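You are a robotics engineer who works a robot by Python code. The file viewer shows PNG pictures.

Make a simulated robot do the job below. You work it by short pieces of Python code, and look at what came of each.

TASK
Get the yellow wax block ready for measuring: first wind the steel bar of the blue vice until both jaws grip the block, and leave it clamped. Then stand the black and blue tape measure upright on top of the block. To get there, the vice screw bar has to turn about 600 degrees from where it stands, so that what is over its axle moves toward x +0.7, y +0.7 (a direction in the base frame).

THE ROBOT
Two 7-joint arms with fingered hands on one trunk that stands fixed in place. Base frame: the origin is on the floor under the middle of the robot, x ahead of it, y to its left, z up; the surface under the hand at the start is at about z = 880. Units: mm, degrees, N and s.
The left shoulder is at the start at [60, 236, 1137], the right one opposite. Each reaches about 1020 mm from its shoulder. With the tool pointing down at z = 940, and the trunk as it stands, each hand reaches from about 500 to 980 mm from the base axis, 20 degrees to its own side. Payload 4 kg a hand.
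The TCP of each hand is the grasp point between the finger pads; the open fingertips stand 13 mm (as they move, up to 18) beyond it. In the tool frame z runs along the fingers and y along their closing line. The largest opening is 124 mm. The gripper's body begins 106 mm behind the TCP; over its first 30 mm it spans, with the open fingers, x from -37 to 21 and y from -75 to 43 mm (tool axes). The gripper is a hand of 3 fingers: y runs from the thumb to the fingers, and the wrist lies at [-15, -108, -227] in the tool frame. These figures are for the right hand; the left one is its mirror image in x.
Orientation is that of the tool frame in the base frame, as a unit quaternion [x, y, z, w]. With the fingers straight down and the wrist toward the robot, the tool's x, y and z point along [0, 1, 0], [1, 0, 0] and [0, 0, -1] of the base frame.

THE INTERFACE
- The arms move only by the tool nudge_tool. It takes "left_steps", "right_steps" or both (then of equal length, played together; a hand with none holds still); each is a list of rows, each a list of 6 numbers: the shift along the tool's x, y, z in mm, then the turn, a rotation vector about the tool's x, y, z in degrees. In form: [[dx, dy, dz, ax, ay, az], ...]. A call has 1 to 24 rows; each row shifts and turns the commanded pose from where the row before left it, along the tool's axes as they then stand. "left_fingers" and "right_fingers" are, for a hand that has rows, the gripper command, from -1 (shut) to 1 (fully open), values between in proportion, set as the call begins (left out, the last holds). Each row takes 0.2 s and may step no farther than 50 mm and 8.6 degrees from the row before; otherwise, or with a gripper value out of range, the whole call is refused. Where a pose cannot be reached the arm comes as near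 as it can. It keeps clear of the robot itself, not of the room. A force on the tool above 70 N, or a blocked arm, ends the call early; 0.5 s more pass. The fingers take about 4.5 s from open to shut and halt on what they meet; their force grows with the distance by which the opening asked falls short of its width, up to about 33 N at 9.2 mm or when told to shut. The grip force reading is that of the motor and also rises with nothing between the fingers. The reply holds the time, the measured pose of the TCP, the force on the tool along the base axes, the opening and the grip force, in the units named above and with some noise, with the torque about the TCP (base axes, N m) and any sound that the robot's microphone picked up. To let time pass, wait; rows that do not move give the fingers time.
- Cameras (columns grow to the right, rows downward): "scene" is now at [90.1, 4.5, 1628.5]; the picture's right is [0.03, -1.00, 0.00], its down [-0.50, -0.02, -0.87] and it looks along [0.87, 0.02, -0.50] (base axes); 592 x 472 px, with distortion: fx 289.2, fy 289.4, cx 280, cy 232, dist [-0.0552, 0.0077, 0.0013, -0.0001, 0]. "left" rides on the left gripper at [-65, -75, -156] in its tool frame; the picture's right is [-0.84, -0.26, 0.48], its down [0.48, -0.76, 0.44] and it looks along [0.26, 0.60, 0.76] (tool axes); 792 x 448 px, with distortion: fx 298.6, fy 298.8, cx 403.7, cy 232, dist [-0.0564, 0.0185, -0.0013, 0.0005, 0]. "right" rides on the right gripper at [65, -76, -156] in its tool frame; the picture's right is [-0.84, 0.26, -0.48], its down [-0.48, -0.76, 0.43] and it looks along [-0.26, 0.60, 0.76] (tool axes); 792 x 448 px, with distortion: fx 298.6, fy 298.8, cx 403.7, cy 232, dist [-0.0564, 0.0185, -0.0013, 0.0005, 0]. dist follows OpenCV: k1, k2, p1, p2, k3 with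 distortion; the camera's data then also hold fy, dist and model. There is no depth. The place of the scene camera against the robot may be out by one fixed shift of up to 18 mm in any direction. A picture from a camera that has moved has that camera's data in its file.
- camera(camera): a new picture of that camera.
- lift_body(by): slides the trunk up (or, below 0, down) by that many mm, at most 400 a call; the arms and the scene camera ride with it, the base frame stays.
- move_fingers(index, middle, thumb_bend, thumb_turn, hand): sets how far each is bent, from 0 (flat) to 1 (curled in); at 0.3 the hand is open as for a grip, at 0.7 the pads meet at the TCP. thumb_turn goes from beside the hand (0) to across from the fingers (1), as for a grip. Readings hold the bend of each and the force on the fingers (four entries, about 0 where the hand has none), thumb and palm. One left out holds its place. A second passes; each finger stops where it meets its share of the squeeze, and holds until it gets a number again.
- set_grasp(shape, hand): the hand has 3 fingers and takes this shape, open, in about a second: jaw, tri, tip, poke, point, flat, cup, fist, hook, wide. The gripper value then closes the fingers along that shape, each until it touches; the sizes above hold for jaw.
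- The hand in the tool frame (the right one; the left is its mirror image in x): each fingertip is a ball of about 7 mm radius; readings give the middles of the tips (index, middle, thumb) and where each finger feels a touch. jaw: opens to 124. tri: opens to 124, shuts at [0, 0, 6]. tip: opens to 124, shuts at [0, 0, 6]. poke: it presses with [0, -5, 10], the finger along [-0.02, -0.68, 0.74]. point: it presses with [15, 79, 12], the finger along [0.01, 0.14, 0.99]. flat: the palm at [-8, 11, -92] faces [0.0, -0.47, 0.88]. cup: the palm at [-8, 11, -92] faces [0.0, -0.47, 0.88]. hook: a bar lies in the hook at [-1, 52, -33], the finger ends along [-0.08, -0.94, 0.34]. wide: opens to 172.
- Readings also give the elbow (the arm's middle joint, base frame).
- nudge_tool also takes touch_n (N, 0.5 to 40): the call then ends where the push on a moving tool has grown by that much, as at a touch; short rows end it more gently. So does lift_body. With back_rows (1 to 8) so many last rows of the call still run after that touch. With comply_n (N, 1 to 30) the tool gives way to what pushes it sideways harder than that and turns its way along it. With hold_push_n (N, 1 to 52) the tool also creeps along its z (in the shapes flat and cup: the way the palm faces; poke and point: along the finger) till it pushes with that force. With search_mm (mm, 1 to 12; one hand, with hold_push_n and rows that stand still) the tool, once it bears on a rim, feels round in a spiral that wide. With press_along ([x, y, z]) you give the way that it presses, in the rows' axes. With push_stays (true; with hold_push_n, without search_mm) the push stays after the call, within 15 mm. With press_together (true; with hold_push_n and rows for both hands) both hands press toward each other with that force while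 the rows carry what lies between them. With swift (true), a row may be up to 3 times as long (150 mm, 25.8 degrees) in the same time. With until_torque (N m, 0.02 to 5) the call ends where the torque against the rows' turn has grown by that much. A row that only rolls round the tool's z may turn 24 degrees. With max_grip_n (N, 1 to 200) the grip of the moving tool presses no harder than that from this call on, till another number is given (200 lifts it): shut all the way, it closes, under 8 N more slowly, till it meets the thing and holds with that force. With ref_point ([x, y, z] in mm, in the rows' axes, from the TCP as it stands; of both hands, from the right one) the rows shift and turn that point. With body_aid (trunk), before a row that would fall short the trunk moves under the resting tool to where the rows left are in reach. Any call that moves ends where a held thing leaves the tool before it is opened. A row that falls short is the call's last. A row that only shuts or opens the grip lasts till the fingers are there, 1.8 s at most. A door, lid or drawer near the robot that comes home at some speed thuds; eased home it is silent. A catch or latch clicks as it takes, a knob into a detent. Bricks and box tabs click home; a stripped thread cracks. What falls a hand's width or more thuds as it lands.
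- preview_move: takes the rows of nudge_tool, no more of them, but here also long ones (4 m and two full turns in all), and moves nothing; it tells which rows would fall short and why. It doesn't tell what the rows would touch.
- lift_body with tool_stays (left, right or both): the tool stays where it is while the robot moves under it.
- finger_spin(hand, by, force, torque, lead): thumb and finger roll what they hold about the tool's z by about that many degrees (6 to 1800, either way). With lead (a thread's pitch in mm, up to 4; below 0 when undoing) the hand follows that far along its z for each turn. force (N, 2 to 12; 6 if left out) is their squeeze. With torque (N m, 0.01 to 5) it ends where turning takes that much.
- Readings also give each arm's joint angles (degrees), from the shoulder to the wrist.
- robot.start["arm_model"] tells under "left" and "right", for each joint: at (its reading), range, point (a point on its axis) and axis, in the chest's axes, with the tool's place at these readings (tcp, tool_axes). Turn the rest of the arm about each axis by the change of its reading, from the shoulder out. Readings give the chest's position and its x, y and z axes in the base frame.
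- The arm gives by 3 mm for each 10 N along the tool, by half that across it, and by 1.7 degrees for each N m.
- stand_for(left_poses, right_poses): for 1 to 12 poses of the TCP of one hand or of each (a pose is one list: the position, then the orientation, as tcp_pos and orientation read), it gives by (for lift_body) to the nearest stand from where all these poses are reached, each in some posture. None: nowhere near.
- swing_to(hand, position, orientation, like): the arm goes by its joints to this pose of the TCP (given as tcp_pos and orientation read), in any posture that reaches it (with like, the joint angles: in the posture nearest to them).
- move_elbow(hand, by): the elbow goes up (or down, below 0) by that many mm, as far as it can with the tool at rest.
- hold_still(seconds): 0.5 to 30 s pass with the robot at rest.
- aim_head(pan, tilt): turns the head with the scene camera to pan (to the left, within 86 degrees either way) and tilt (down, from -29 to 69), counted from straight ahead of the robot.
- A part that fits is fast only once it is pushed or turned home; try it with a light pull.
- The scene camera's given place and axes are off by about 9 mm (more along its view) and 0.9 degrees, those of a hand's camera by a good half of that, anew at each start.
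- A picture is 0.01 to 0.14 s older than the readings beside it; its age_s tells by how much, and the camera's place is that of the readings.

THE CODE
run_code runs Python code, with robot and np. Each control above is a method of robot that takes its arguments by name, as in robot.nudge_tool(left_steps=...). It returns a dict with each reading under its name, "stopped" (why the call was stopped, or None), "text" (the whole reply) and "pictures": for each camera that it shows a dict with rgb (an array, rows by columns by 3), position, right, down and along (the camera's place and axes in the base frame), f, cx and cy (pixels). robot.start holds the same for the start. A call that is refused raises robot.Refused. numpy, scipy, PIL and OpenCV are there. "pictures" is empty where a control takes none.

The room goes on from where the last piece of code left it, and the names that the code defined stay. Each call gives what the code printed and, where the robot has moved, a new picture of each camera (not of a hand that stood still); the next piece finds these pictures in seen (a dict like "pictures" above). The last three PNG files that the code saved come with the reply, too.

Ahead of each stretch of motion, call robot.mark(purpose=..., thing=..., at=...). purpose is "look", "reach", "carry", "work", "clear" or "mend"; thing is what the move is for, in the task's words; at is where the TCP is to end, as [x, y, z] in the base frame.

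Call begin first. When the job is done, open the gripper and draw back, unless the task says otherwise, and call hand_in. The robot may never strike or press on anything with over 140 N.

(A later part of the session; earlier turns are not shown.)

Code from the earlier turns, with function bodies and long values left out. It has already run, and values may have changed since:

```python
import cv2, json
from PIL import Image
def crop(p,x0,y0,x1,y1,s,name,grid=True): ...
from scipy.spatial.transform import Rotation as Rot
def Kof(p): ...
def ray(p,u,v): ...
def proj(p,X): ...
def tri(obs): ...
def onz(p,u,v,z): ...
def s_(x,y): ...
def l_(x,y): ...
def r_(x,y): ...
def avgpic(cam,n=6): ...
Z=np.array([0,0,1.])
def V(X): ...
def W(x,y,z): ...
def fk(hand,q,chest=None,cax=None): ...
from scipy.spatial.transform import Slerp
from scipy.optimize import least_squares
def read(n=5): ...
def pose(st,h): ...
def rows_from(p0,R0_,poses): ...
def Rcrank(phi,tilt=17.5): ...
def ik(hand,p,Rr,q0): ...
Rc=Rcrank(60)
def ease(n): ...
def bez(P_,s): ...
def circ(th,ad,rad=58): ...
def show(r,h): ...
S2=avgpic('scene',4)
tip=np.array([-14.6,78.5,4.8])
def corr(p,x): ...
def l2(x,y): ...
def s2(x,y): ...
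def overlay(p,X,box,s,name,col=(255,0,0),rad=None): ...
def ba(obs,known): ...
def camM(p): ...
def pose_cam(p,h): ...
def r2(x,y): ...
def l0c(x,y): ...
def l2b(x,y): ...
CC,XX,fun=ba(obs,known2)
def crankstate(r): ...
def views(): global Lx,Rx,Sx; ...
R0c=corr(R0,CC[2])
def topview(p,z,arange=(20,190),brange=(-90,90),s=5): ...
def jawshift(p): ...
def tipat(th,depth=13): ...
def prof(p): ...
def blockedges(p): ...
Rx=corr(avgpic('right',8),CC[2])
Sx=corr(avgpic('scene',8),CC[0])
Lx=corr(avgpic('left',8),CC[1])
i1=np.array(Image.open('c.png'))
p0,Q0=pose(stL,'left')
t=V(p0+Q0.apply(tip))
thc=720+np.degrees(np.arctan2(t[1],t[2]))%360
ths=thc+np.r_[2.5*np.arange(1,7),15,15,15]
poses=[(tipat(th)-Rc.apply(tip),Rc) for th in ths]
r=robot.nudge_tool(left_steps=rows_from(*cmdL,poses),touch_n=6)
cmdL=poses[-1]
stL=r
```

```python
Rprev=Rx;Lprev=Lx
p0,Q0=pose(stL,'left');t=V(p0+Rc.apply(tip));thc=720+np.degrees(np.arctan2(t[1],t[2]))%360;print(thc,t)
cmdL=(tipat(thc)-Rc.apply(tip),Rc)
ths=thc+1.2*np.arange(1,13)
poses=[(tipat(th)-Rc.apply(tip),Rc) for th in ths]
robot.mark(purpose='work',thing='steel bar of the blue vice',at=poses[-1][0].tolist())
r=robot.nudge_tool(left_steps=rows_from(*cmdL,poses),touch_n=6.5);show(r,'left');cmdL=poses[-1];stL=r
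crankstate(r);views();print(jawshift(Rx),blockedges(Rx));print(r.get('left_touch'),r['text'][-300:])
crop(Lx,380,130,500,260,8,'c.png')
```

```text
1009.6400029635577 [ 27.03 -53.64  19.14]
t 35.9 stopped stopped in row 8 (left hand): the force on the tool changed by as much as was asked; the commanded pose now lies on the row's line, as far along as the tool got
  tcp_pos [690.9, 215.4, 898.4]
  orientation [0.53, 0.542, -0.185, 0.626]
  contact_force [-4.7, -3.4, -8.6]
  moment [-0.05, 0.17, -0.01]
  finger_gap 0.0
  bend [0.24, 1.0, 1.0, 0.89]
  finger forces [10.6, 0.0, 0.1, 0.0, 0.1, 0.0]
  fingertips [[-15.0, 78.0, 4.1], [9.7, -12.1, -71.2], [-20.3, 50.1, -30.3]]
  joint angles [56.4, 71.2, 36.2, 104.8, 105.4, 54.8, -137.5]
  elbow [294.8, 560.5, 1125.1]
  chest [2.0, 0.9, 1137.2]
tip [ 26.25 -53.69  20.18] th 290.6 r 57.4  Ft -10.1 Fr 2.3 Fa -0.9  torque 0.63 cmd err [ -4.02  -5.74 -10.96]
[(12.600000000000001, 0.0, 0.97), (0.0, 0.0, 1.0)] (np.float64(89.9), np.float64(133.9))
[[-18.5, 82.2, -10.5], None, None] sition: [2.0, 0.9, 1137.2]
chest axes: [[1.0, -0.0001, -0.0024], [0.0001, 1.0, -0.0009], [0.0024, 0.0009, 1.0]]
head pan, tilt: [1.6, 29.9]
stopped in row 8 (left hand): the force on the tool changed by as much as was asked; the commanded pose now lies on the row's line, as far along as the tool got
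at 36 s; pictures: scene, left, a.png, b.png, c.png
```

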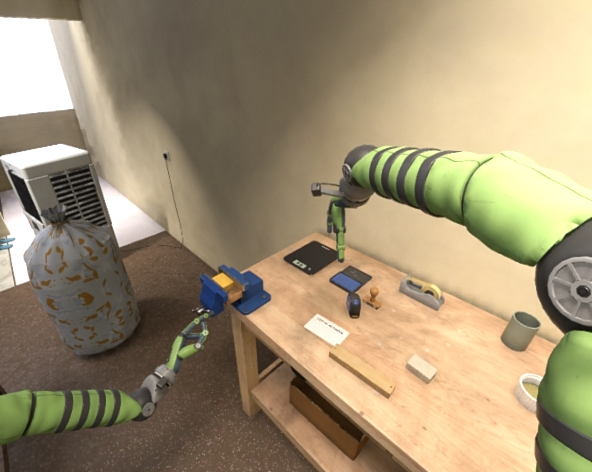

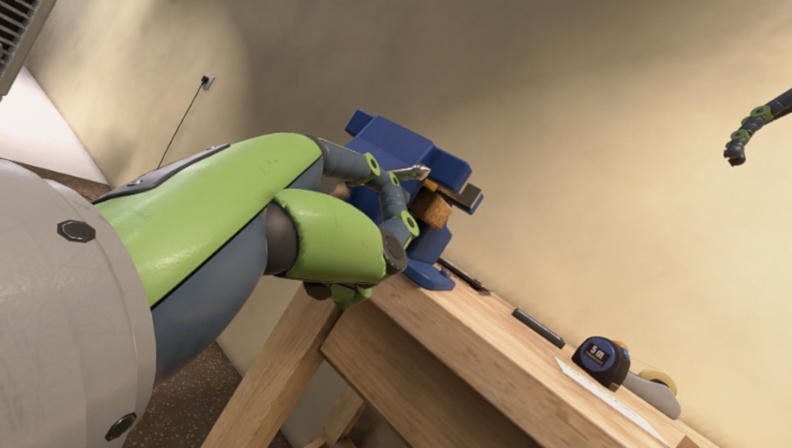

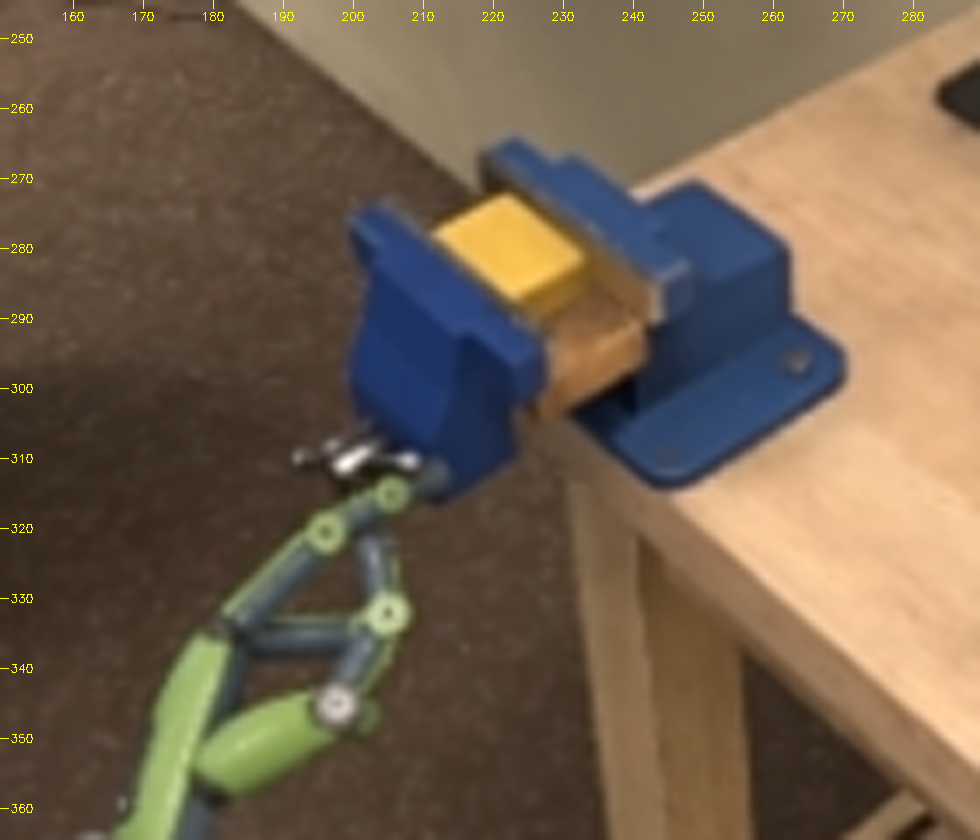

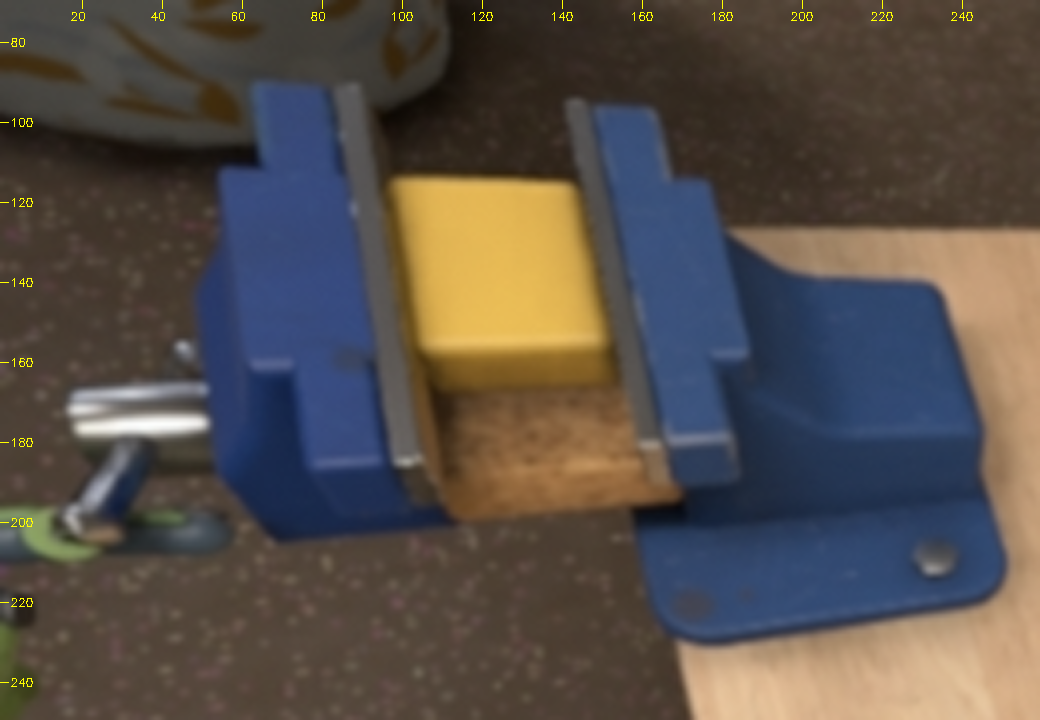

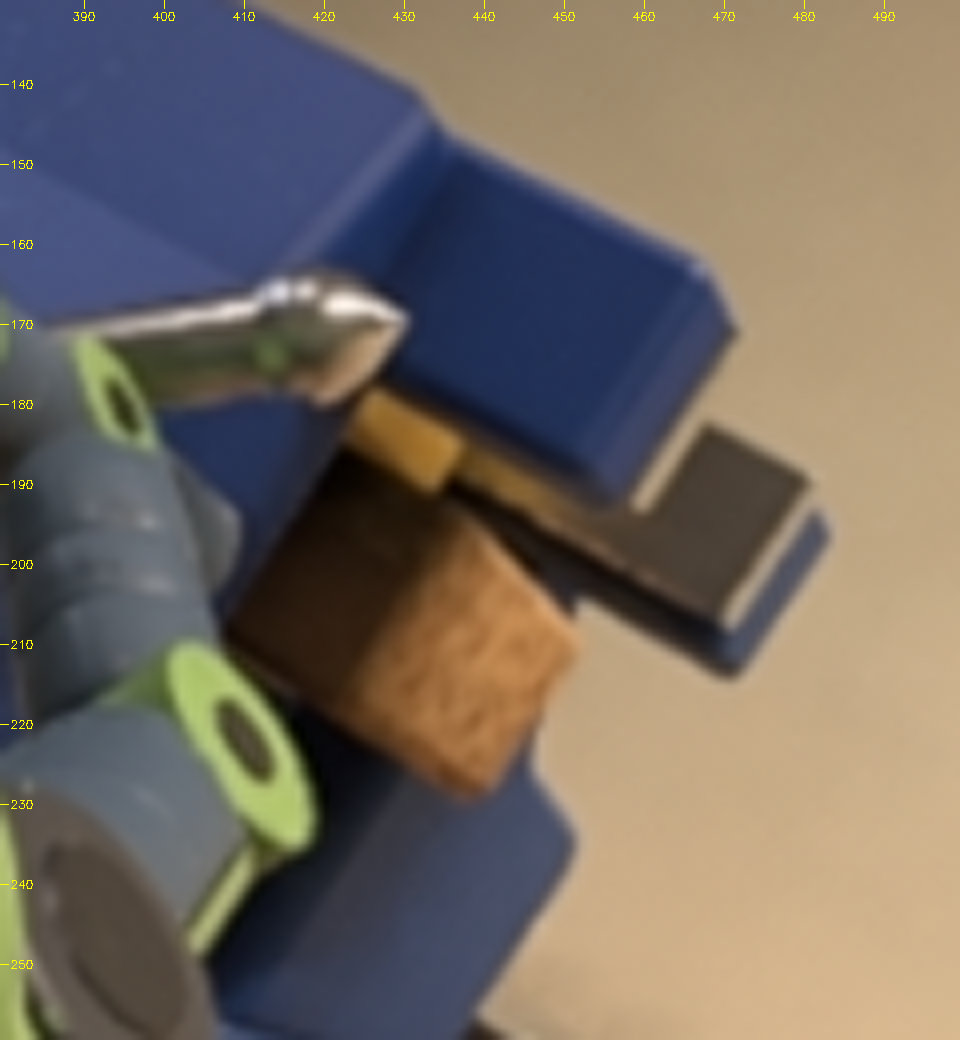

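```python
Rt=corr(avgpic('right',10),CC[2]);St=corr(avgpic('scene',10),CC[0]);Lt=corr(avgpic('left',10),CC[1])
crop(Lt,560,320,660,405,10,'a.png');crop(Rt,355,280,435,345,12,'b.png');crop(St,335,280,390,325,17,'c.png')
```

```text
at 36 s; pictures: a.png, b.png, c.png
```

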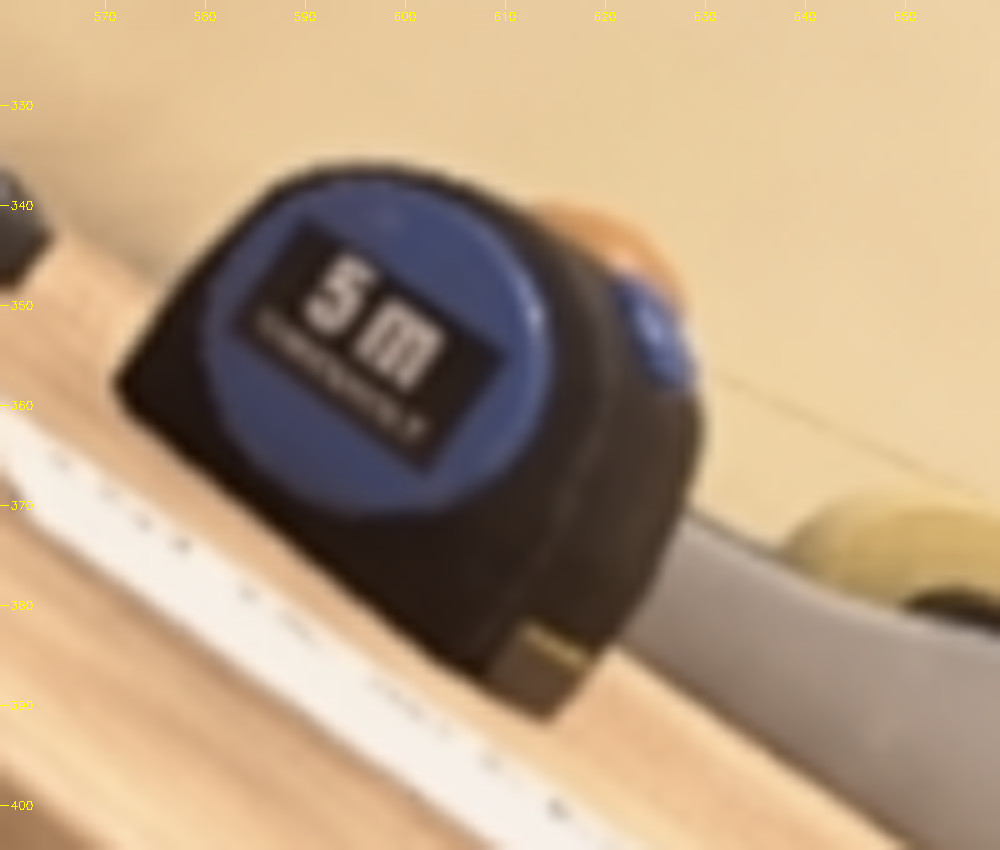

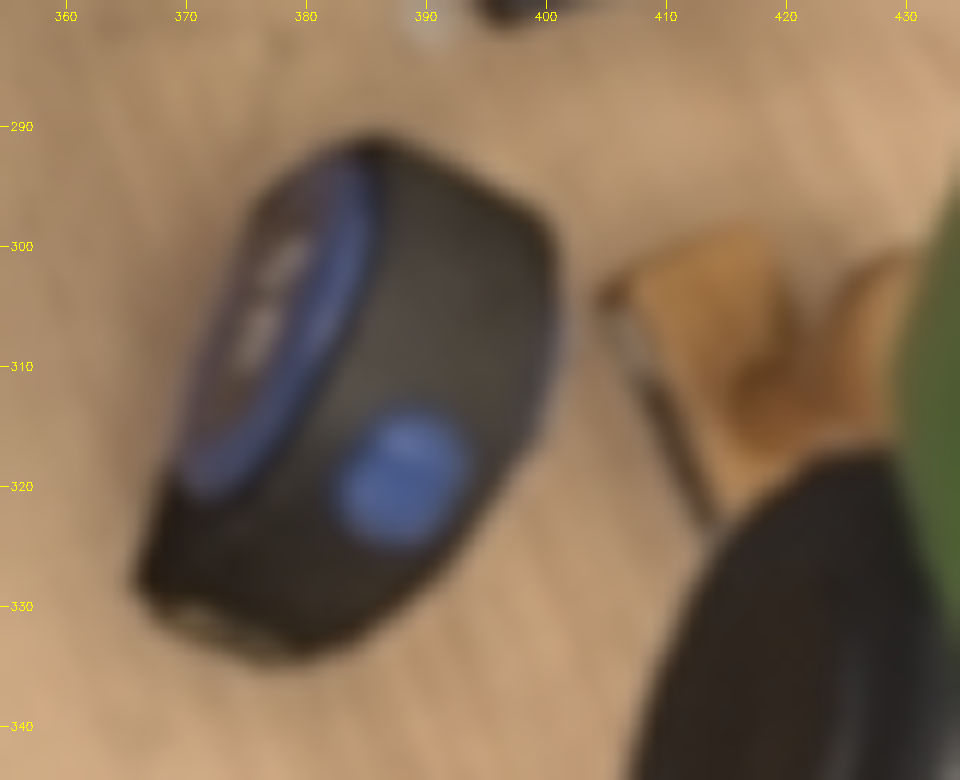

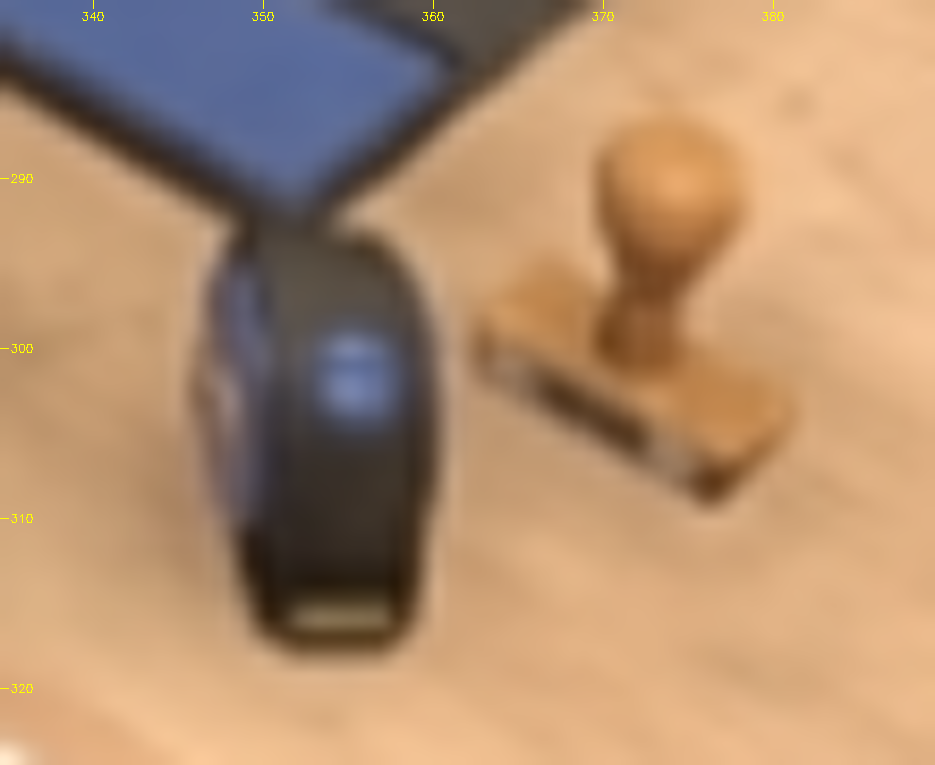

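```python
def lt(x,y): return (Lt,560+x/10-.5,320+y/10-.5)
def rt(x,y): return (Rt,355+x/12-.5,280+y/12-.5)
def s3(x,y): return (St,335+x/17-.5,280+y/17-.5)
for k,o in {'btn':[lt(655,330),rt(402,478),s3(357,378)],'hook':[lt(555,648),rt(222,628),s3(340,617)],'lab':[lt(370,348),rt(250,325)],'knob':[lt(595,285),s3(668,190)]}.items(): print(k,*tri(o))
print('stamp base',[onz(*s3(*q),z) for q,z in [((478,365),882),((712,505),882),((795,410),897),((552,258),897)]])
print('ink',onz(*rt(500,20),882),onz(*s3(290,195),890))
outl=[[lt(*q) for q in [(110,385),(190,265),(270,188),(360,160),(450,175),(540,213),(705,420),(690,510),(640,610),(300,550),(470,675)]],
[rt(*q) for q in [(130,580),(165,470),(245,215),(300,165),(370,128),(460,160),(545,210),(572,330),(545,440),(460,560),(370,635),(290,665)]],
[s3(*q) for q in [(190,400),(207,270),(380,225),(425,290),(445,400),(432,530),(420,625),(340,660),(248,610),(215,500)]]]
def tapemodel(x):
    cx,cy,yaw,Ln,H,Wd,Wl,z0=x;u=np.array([np.cos(np.radians(yaw)),np.sin(np.radians(yaw)),0]);n=np.array([-u[1],u[0],0])
    an=np.linspace(0,np.pi,25);e=0.8
    pr=np.r_[np.c_[np.sign(np.cos(an))*np.abs(np.cos(an))**e*Ln/2,H/2+np.abs(np.sin(an))**e*H/2],[[-Ln/2+1,0],[Ln/2-1,0]]]
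    an=np.linspace(0,2*np.pi,30);dc=np.c_[np.cos(an)*24,H/2+np.sin(an)*24]
    o=np.array([cx,cy,z0])
    return np.vstack([o+q[:,:1]*u+q[:,1:]*Z+s*w/2*n for q,w in [(pr,Wd),(dc,Wl)] for s in (1,-1)])
def silres(M,outl):
    o=[]
    for ol in outl:
        h=cv2.convexHull(proj(ol[0][0],M).astype(np.float32))
        o+=[cv2.pointPolygonTest(h,(float(u),float(v)),True) for _,u,v in ol]
    return np.array(o)
s=least_squares(lambda x:np.r_[silres(tapemodel(x),outl),(x[7]-880)/2],[833,-224,-15,70,68,32,38,880],diff_step=1e-3,x_scale=1);print(s.x,s.fun);TM=s.x
ims=[overlay(p_,tapemodel(TM),bx,sc_,'a.png') for p_,bx,sc_ in [(Lt,(565,325,640,400),8),(Rt,(358,287,408,337),12),(St,(338,290,368,320),20)]]
Image.fromarray(np.hstack(ims)).save('a.png')
```

```text
btn [ 815.11 -224.4   940.94] [2.33 1.34 1.52]
hook [ 800.67 -223.84  891.77] [2.24 1.41 2.35]
lab [ 836.2  -203.03  914.49] [1.48 1.48]
knob [ 869.59 -299.4   942.02] [1.47 1.47]
stamp base [array([ 880.12, -272.04,  882.  ]), array([ 839.58, -311.31,  882.  ]), array([ 851.5 , -329.04,  897.  ]), array([ 896.81, -289.41,  897.  ])]
ink [ 916.76 -237.21  882.  ] [ 924.19 -239.39  890.  ]
[ 838.   -224.15    1.28   67.49   64.36   29.47   40.6   880.73] [-1.38 -1.34 -0.18  0.25 -0.34 -1.63  1.36  1.53 -0.07  0.55  1.15 -0.46  0.51 -0.47  0.11  0.9   1.11  1.72 -0.13 -0.3   0.36 -0.59 -1.54  0.41  0.41 -0.01
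 -0.39 -0.27 -0.44 -1.2  -1.58  0.4   0.85  0.36]
at 36 s; pictures: a.png
```

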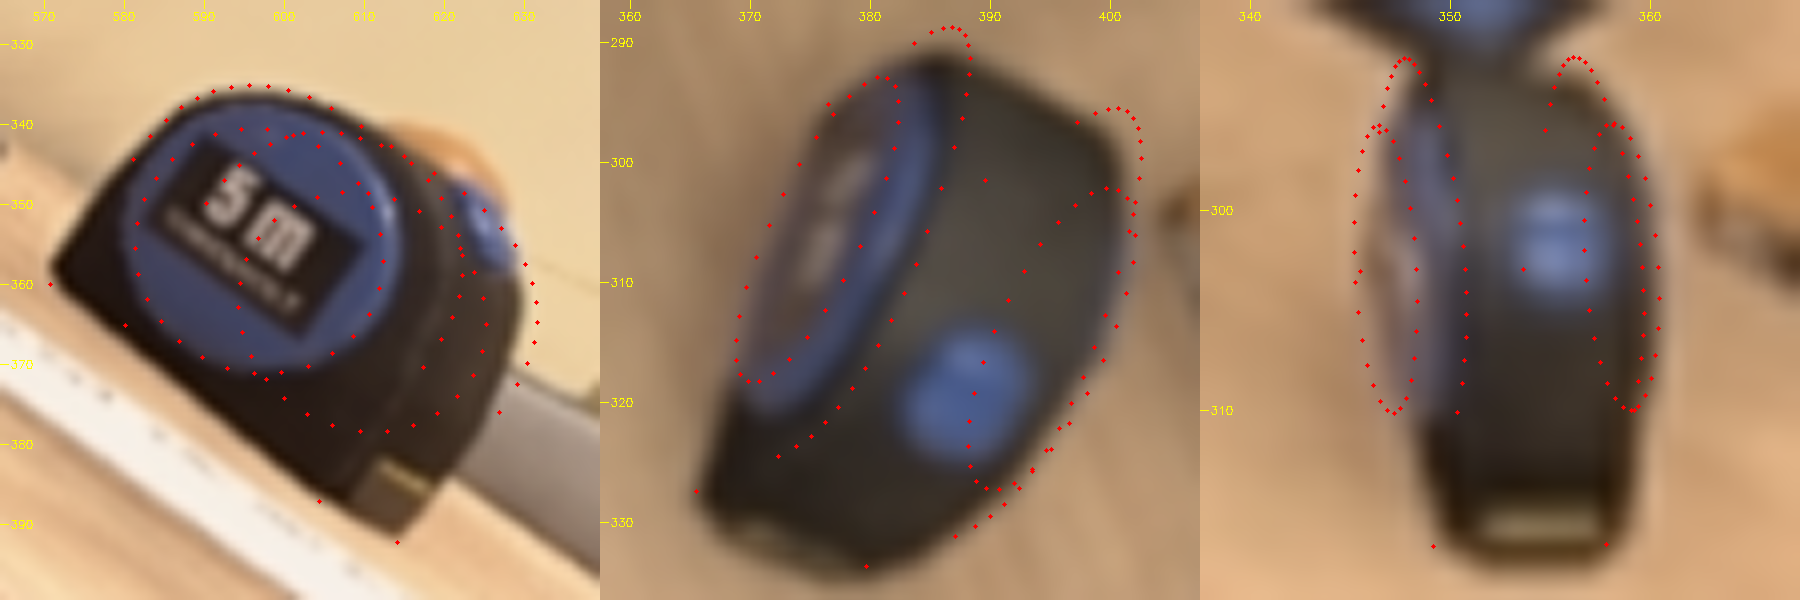

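```python
def fit_tape(outl,x0,sig):
    n=len(outl)
    def f(x):
        off=x[8:].reshape(n,2);ol=[[(p,u+o[0],v+o[1]) for p,u,v in l] for l,o in zip(outl,off)]
        return np.r_[silres(tapemodel(x[:8]),ol)/0.4,(x[7]-880)/1.5,(off/np.array(sig)[:,None]).ravel()]
    def jac(x):
        return np.stack([(f(x+0.1*e)-f(x-0.1*e))/0.2 for e in np.eye(len(x))],1)
    s=least_squares(f,np.r_[x0,np.zeros(2*n)],jac=jac);return s
s=fit_tape(outl,TM,[1.5,1.5,0.8]);print(s.x,s.fun,np.sqrt(np.diag(np.linalg.inv(s.jac.T@s.jac))));TM=s.x[:8]
def Rgrip(yaw,tilt):
    u=np.array([np.cos(np.radians(yaw)),np.sin(np.radians(yaw)),0]);y=np.array([u[1],-u[0],0]);z=np.sin(np.radians(tilt))*u-np.cos(np.radians(tilt))*Z
    return Rot.from_matrix(np.stack([np.cross(y,z),y,z],1))
blk=np.mean([XX['blk%d'%i] for i in (1,2,3,4)],0);print(blk,V(blk))
pR,QR=pose(stL,'right');q0=np.array(stL['right_joint angles'])
for tilt in [35,45,55]:
    g=(np.array([TM[0],TM[1],920]),Rgrip(TM[2],tilt));pl=(blk+40*Z,Rgrip(45,tilt));up=(blk+80*Z,Rgrip(45,tilt))
    q1,e1=ik('right',*g,q0);q2,e2=ik('right',*up,q1);q3,e3=ik('right',*pl,q2);print(tilt,q1,e1,'\n  ',q2,e2,'\n  ',q3,e3,fk('right',q1)[2][[3,5]].round().tolist(),fk('right',q3)[2][[3,5]].round().tolist())
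    print(robot.preview_move(right_steps=rows_from(pR,QR,[(g[0]+80*Z,g[1]),g,(g[0]+160*Z,g[1]),up,pl]))['text'])
```

```text
[ 838.46 -225.32    1.77   67.72   63.98   29.12   40.59  880.22    0.42    1.24    0.99   -0.93   -0.3    -0.66] [-1.23 -1.12  1.92  2.39  0.07 -3.43  2.24  1.67 -2.54  0.15  1.33 -0.41  1.6  -1.1  -1.04  0.36 -0.27  1.45 -1.58 -0.99  1.6   0.61 -1.08 -0.27 -0.95 -0.93
 -0.57  0.74  0.88 -1.06 -2.2  -0.03  1.27  0.15  0.28  0.83  0.66 -0.62 -0.37 -0.83] [1.8  2.01 0.83 0.76 0.63 1.13 0.89 1.25 1.04 0.8  1.07 0.8  0.54 0.43]
[854.41 220.09 995.27] [110.67   8.79  68.46]
35 [-44.28  84.48 -71.49  78.71  11.92  25.71 113.74] 0.016034023951316194 
   [-48.65  85.94 -61.7   30.39  12.31  47.81  94.21] 0.026390463334544288 
   [-49.6   87.93 -61.68  34.51  12.51  43.28  95.52] 0.0025439834010839877 [[370.0, -10.0, 1247.0], [693.0, -122.0, 1097.0]] [[344.0, 29.0, 1229.0], [678.0, 195.0, 1212.0]]
every row is in reach
right fingertips at the last pose, as now bent (base frame): [[908.0, 177.0, 1038.0], [898.0, 167.0, 1028.0], [805.0, 269.0, 1036.0]]
45 [-21.06  60.44 -20.13  85.39  88.29 -44.57   8.58] 0.024943841430379754 
   [-33.44  70.66   3.49  49.61 101.54 -43.72 -42.41] 0.022624086620983776 
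   [-33.34  72.82   1.46  51.27  98.93 -41.37 -37.29] 0.0020728880611169506 [[404.0, -181.0, 1331.0], [664.0, -123.0, 1070.0]] [[386.0, -61.0, 1286.0], [657.0, 175.0, 1185.0]]
every row is in reach
right fingertips at the last pose, as now bent (base frame): [[908.0, 177.0, 1039.0], [900.0, 168.0, 1027.0], [805.0, 269.0, 1036.0]]
55 [-27.74  64.51 -30.35  89.86  77.72 -41.22  32.14] 0.019932706070370163 
   [-38.24  68.04  -9.02  60.13  91.12 -32.5  -16.19] 0.02133858024698113 
   [-38.36  70.98 -11.01  60.86  86.78 -31.18  -9.31] 0.0032075972808431265 [[399.0, -138.0, 1322.0], [641.0, -124.0, 1038.0]] [[369.0, -47.0, 1305.0], [641.0, 159.0, 1153.0]]
every row is in reach
right fingertips at the last pose, as now bent (base frame): [[908.0, 176.0, 1041.0], [901.0, 169.0, 1027.0], [805.0, 269.0, 1036.0]]
at 36 s; pictures: scene
```

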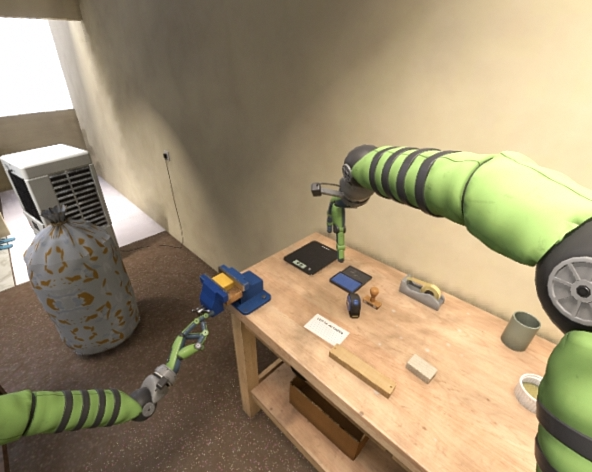

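```python
p0,Q0=pose(stL,'left');t0=p0+Rc.apply(tip)
ctrl=[t0,circ(268,22,62),circ(268,-70,65),W(-100,-35,40),W(-110,-10,170)]
ss=np.r_[0.03,0.08,np.linspace(0.15,0.93,9),0.98,1]
poses=[(bez(ctrl,s)-Rc.apply(tip),Rc) for s in ss]
print(np.array([V(x+Rc.apply(tip)) for x,_ in poses]))
robot.mark(purpose='clear',thing='steel bar of the blue vice',at=poses[-1][0].tolist())
r=robot.nudge_tool(left_steps=rows_from(p0,Rc,poses));show(r,'left');stL=r
views();print(jawshift(Rx),blockedges(Rx))
```

```text
[[  26.03  -55.04   18.3 ]
 [  22.43  -56.4    14.47]
 [  14.22  -57.83   10.46]
 [  -1.58  -58.65    7.79]
 [ -20.25  -57.8     9.03]
 [ -39.73  -55.1    14.78]
 [ -58.4   -50.49   25.69]
 [ -75.03  -44.08   42.48]
 [ -88.79  -36.09   65.92]
 [ -99.29  -26.92   96.84]
 [-106.56  -17.1   136.12]
 [-109.15  -12.01  159.81]
 [-110.    -10.    170.  ]]
t 38.9 stopped None
  tcp_pos [627.3, 346.2, 1051.1]
  orientation [0.534, 0.538, -0.178, 0.627]
  contact_force [0.2, -0.1, 0.1]
  moment [-0.03, 0.02, 0.01]
  finger_gap 0.0
  bend [0.24, 1.0, 1.0, 0.89]
  finger forces [0.1, 0.0, 0.0, 0.1, 0.0, 0.0]
  fingertips [[-15.0, 78.0, 4.1], [9.7, -12.1, -71.2], [-20.3, 50.1, -30.3]]
  joint angles [69.5, 44.3, 39.3, 115.6, 98.6, 57.8, -116.3]
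  elbow [188.6, 582.1, 1291.3]
  chest [1.5, 1.2, 1137.2]
[(12.600000000000001, 0.0, 0.97), (0.0, 0.0, 1.0)] (np.float64(89.9), np.float64(133.9))
at 39 s; pictures: scene, left, a.png, b.png
```

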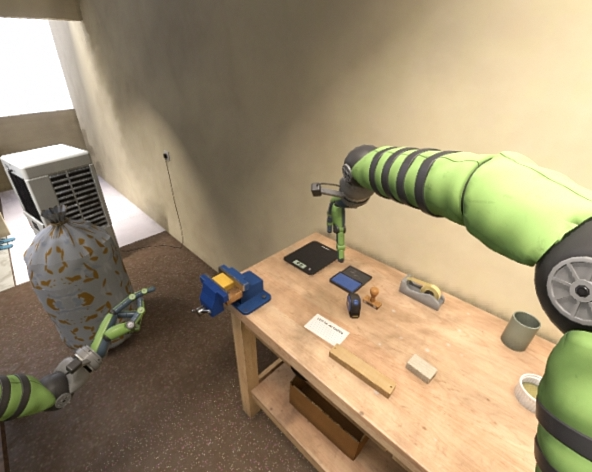

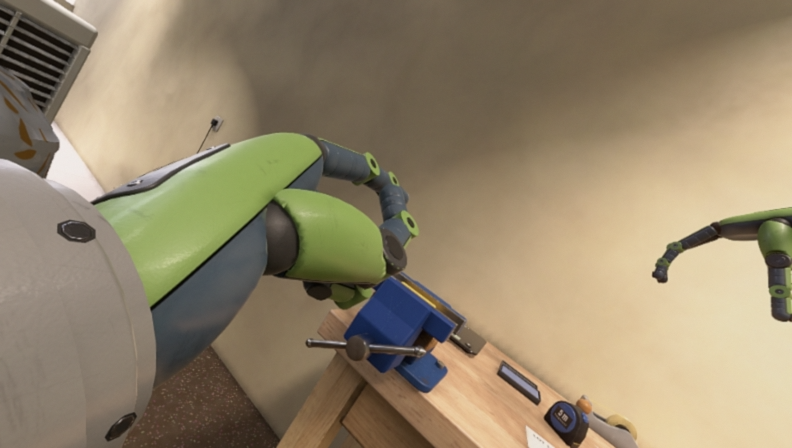

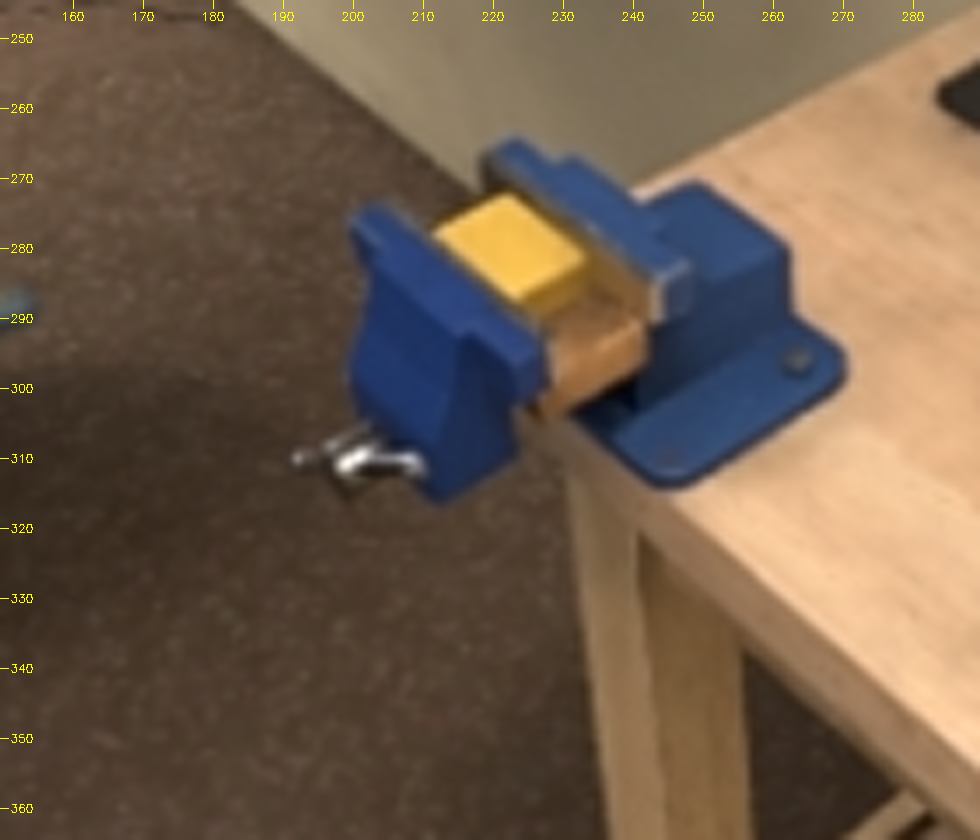

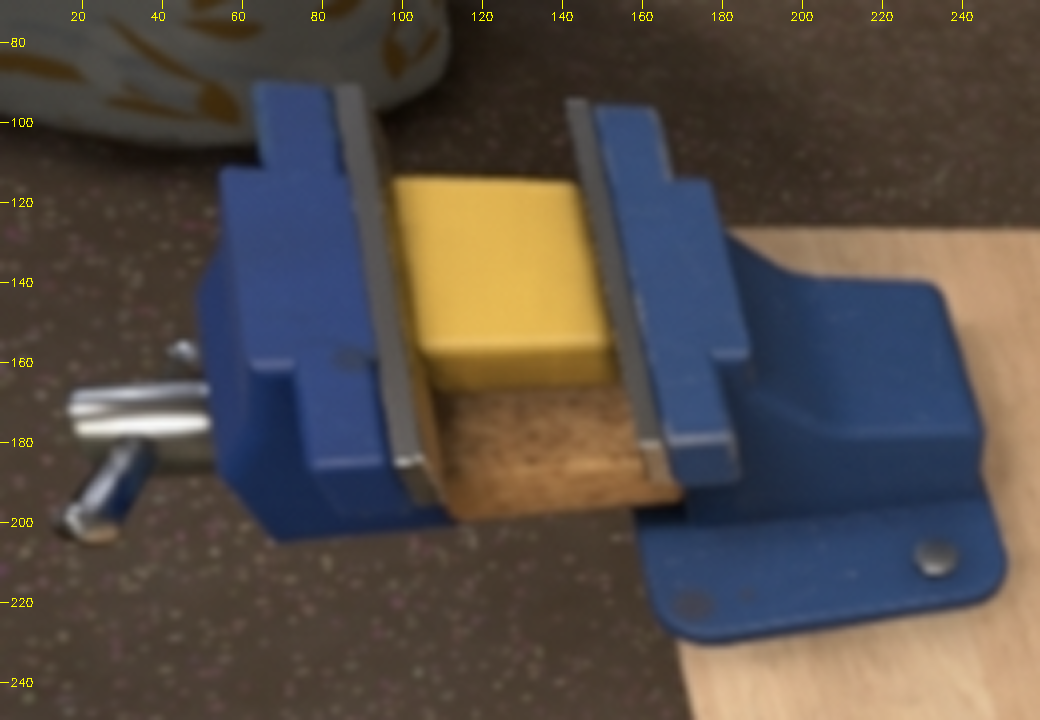

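```python
L3=avgpic('left',6);L3['id']=1;R3=avgpic('right',6);R3['id']=2
pR,QR=pose(stL,'right');pR=(pR+pose_cam(R3,'right')[0])/2
Rg=Rgrip(1.0,45);G=np.array([837.5,-224.5,919]);zg=Rg.apply([0,0,1])
pre=G-70*zg
sl=Slerp([0,1],Rot.concatenate([QR,Rg]))
poses=[(bez([pR,pre-70*zg,pre],s),sl(s)) for s in ease(19)]
rows=rows_from(pR,QR,poses);rr=np.array(rows);print(np.linalg.norm(rr[:,:3],axis=1).max(),np.linalg.norm(rr[:,3:],axis=1).max())
tx=robot.preview_move(right_steps=rows)['text'];print(tx)
assert 'every row is in reach' in tx
robot.mark(purpose='reach',thing='black and blue tape measure',at=pre.tolist())
r=robot.nudge_tool(right_steps=rows,right_fingers=0.15);show(r,'right');stR=r;cmdR=poses[-1];print(pre,Rg.as_quat())
R4=avgpic('right',6);R4['id']=2;S4=avgpic('scene',6);S4['id']=0;L4=avgpic('left',6);L4['id']=1
pR,QR=pose(stR,'right');T4=pR+QR.apply(stR['right_fingertips'])
print(proj(corr(R4,CC[2]),np.vstack([T4,G])))
overlay(corr(R4,CC[2]),np.vstack([tapemodel(TM),T4]),(280,220,480,420),5,'a.png');
overlay(corr(S4,CC[0]),T4,(300,260,400,340),9,'b.png',rad=7);overlay(corr(L4,CC[1]),T4,(520,330,680,448),6,'c.png',rad=7);
```

```text
27.089428111853454 7.69953005369764
every row is in reach
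right fingertips at the last pose, as now bent (base frame): [[797.0, -295.0, 972.0], [785.0, -296.0, 960.0], [787.0, -158.0, 969.0]]
t 43.8 stopped None
  tcp_pos [787.5, -226.7, 969.8]
  orientation [0.924, 0.01, 0.383, -0.004]
  contact_force [0.2, -0.3, -0.5]
  moment [0.01, 0.02, 0.01]
  finger_gap 71.5
  bend [0.47, 0.47, 0.47, 1.0]
  finger forces [0.0, 0.0, 0.0, 0.0, 0.0, 0.0]
  fingertips [[7.6, 42.6, 5.8], [-9.6, 43.5, 4.8], [0.1, -44.8, 5.7]]
  joint angles [-55.7, 83.1, -75.9, 98.2, 18.4, 11.6, 114.2]
  elbow [313.6, 38.7, 1279.0]
  chest [2.0, 3.4, 1137.7]
[ 788.01 -225.36  968.5 ] [ 0.92  0.01  0.38 -0.  ]
[[402.41 247.62]
 [423.05 257.31]
 [371.38 376.95]
 [358.06 326.48]]
at 44 s; pictures: scene, right, a.png, b.png, c.png
```

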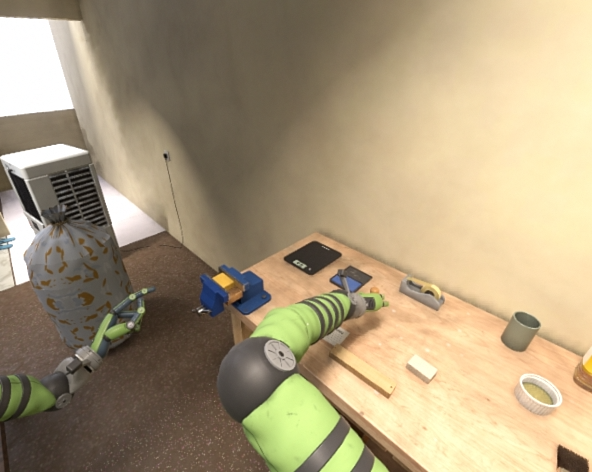

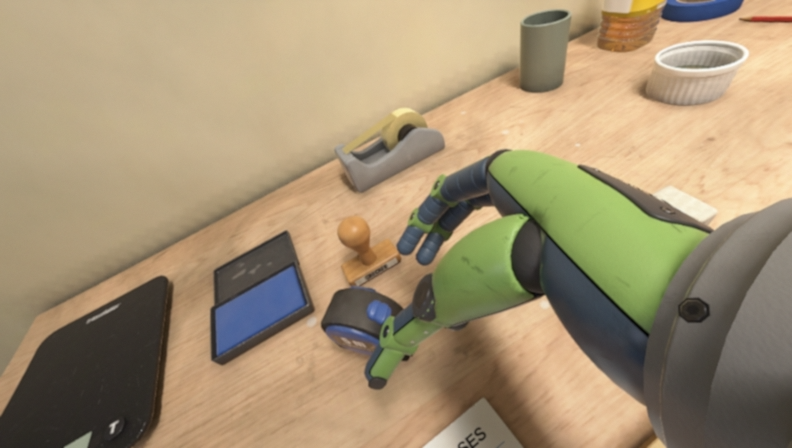

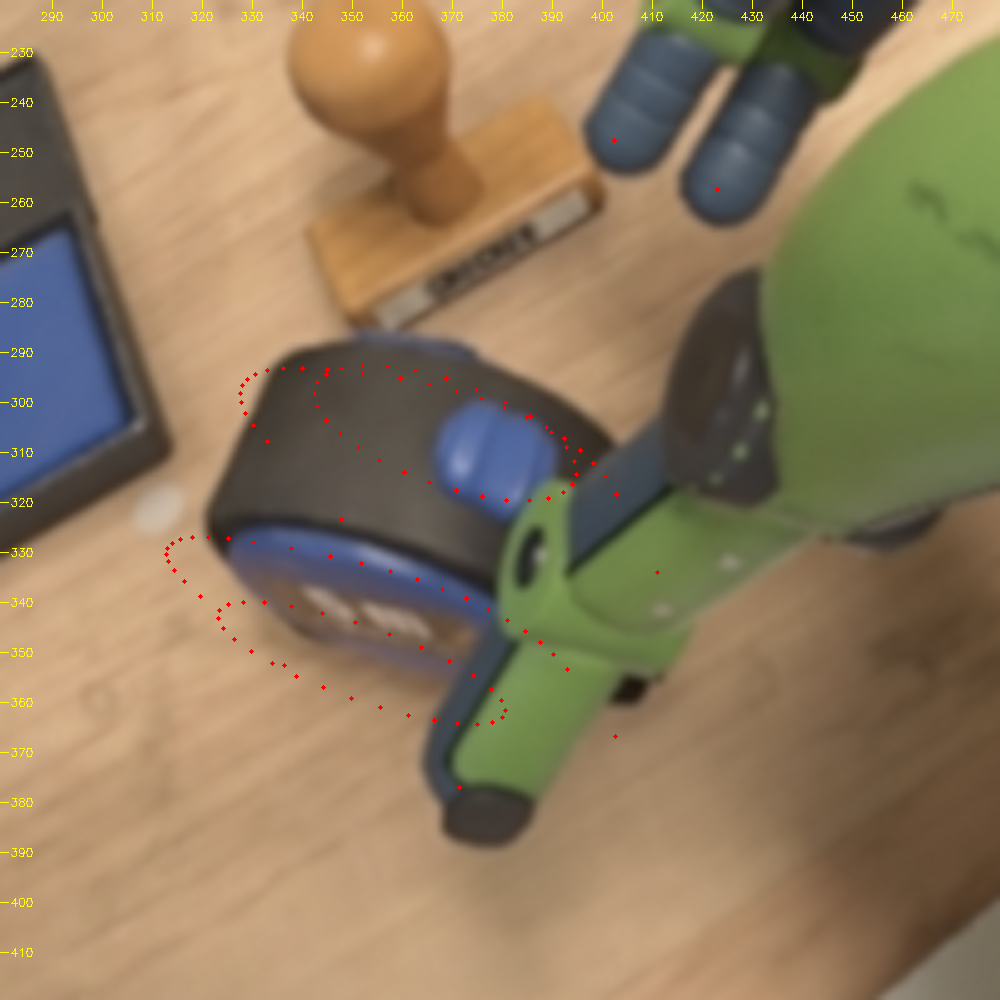

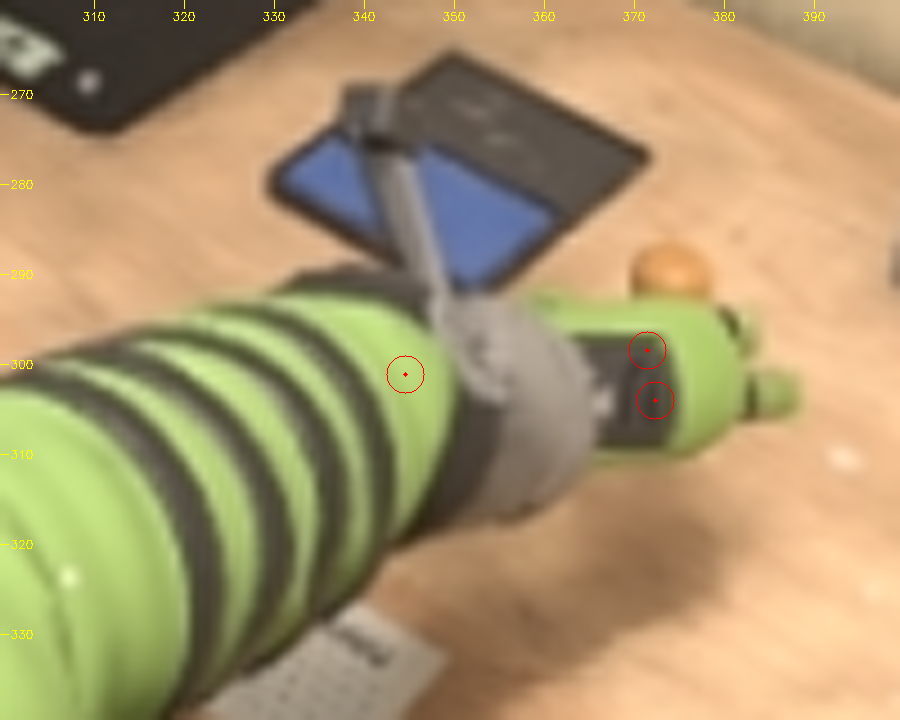

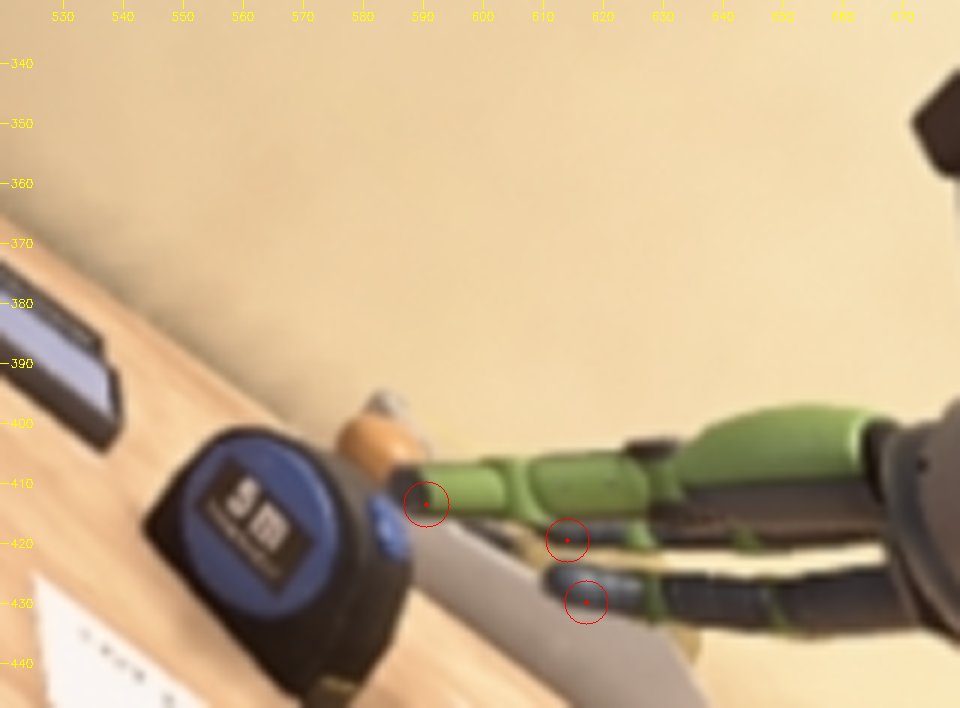

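```python
def r4(x,y): return (R4,280+x/5-.5,220+y/5-.5)
def l4(x,y): return (L4,520+x/6-.5,330+y/6-.5)
def s4(x,y): return (S4,300+x/9-.5,260+y/9-.5)
crop(R4,0,220,330,448,4,'a.png');crop(R3,320,120,460,300,6,'b.png');crop(S4,275,225,380,295,10,'c.png')
```

```text
at 44 s; pictures: a.png, b.png, c.png
```

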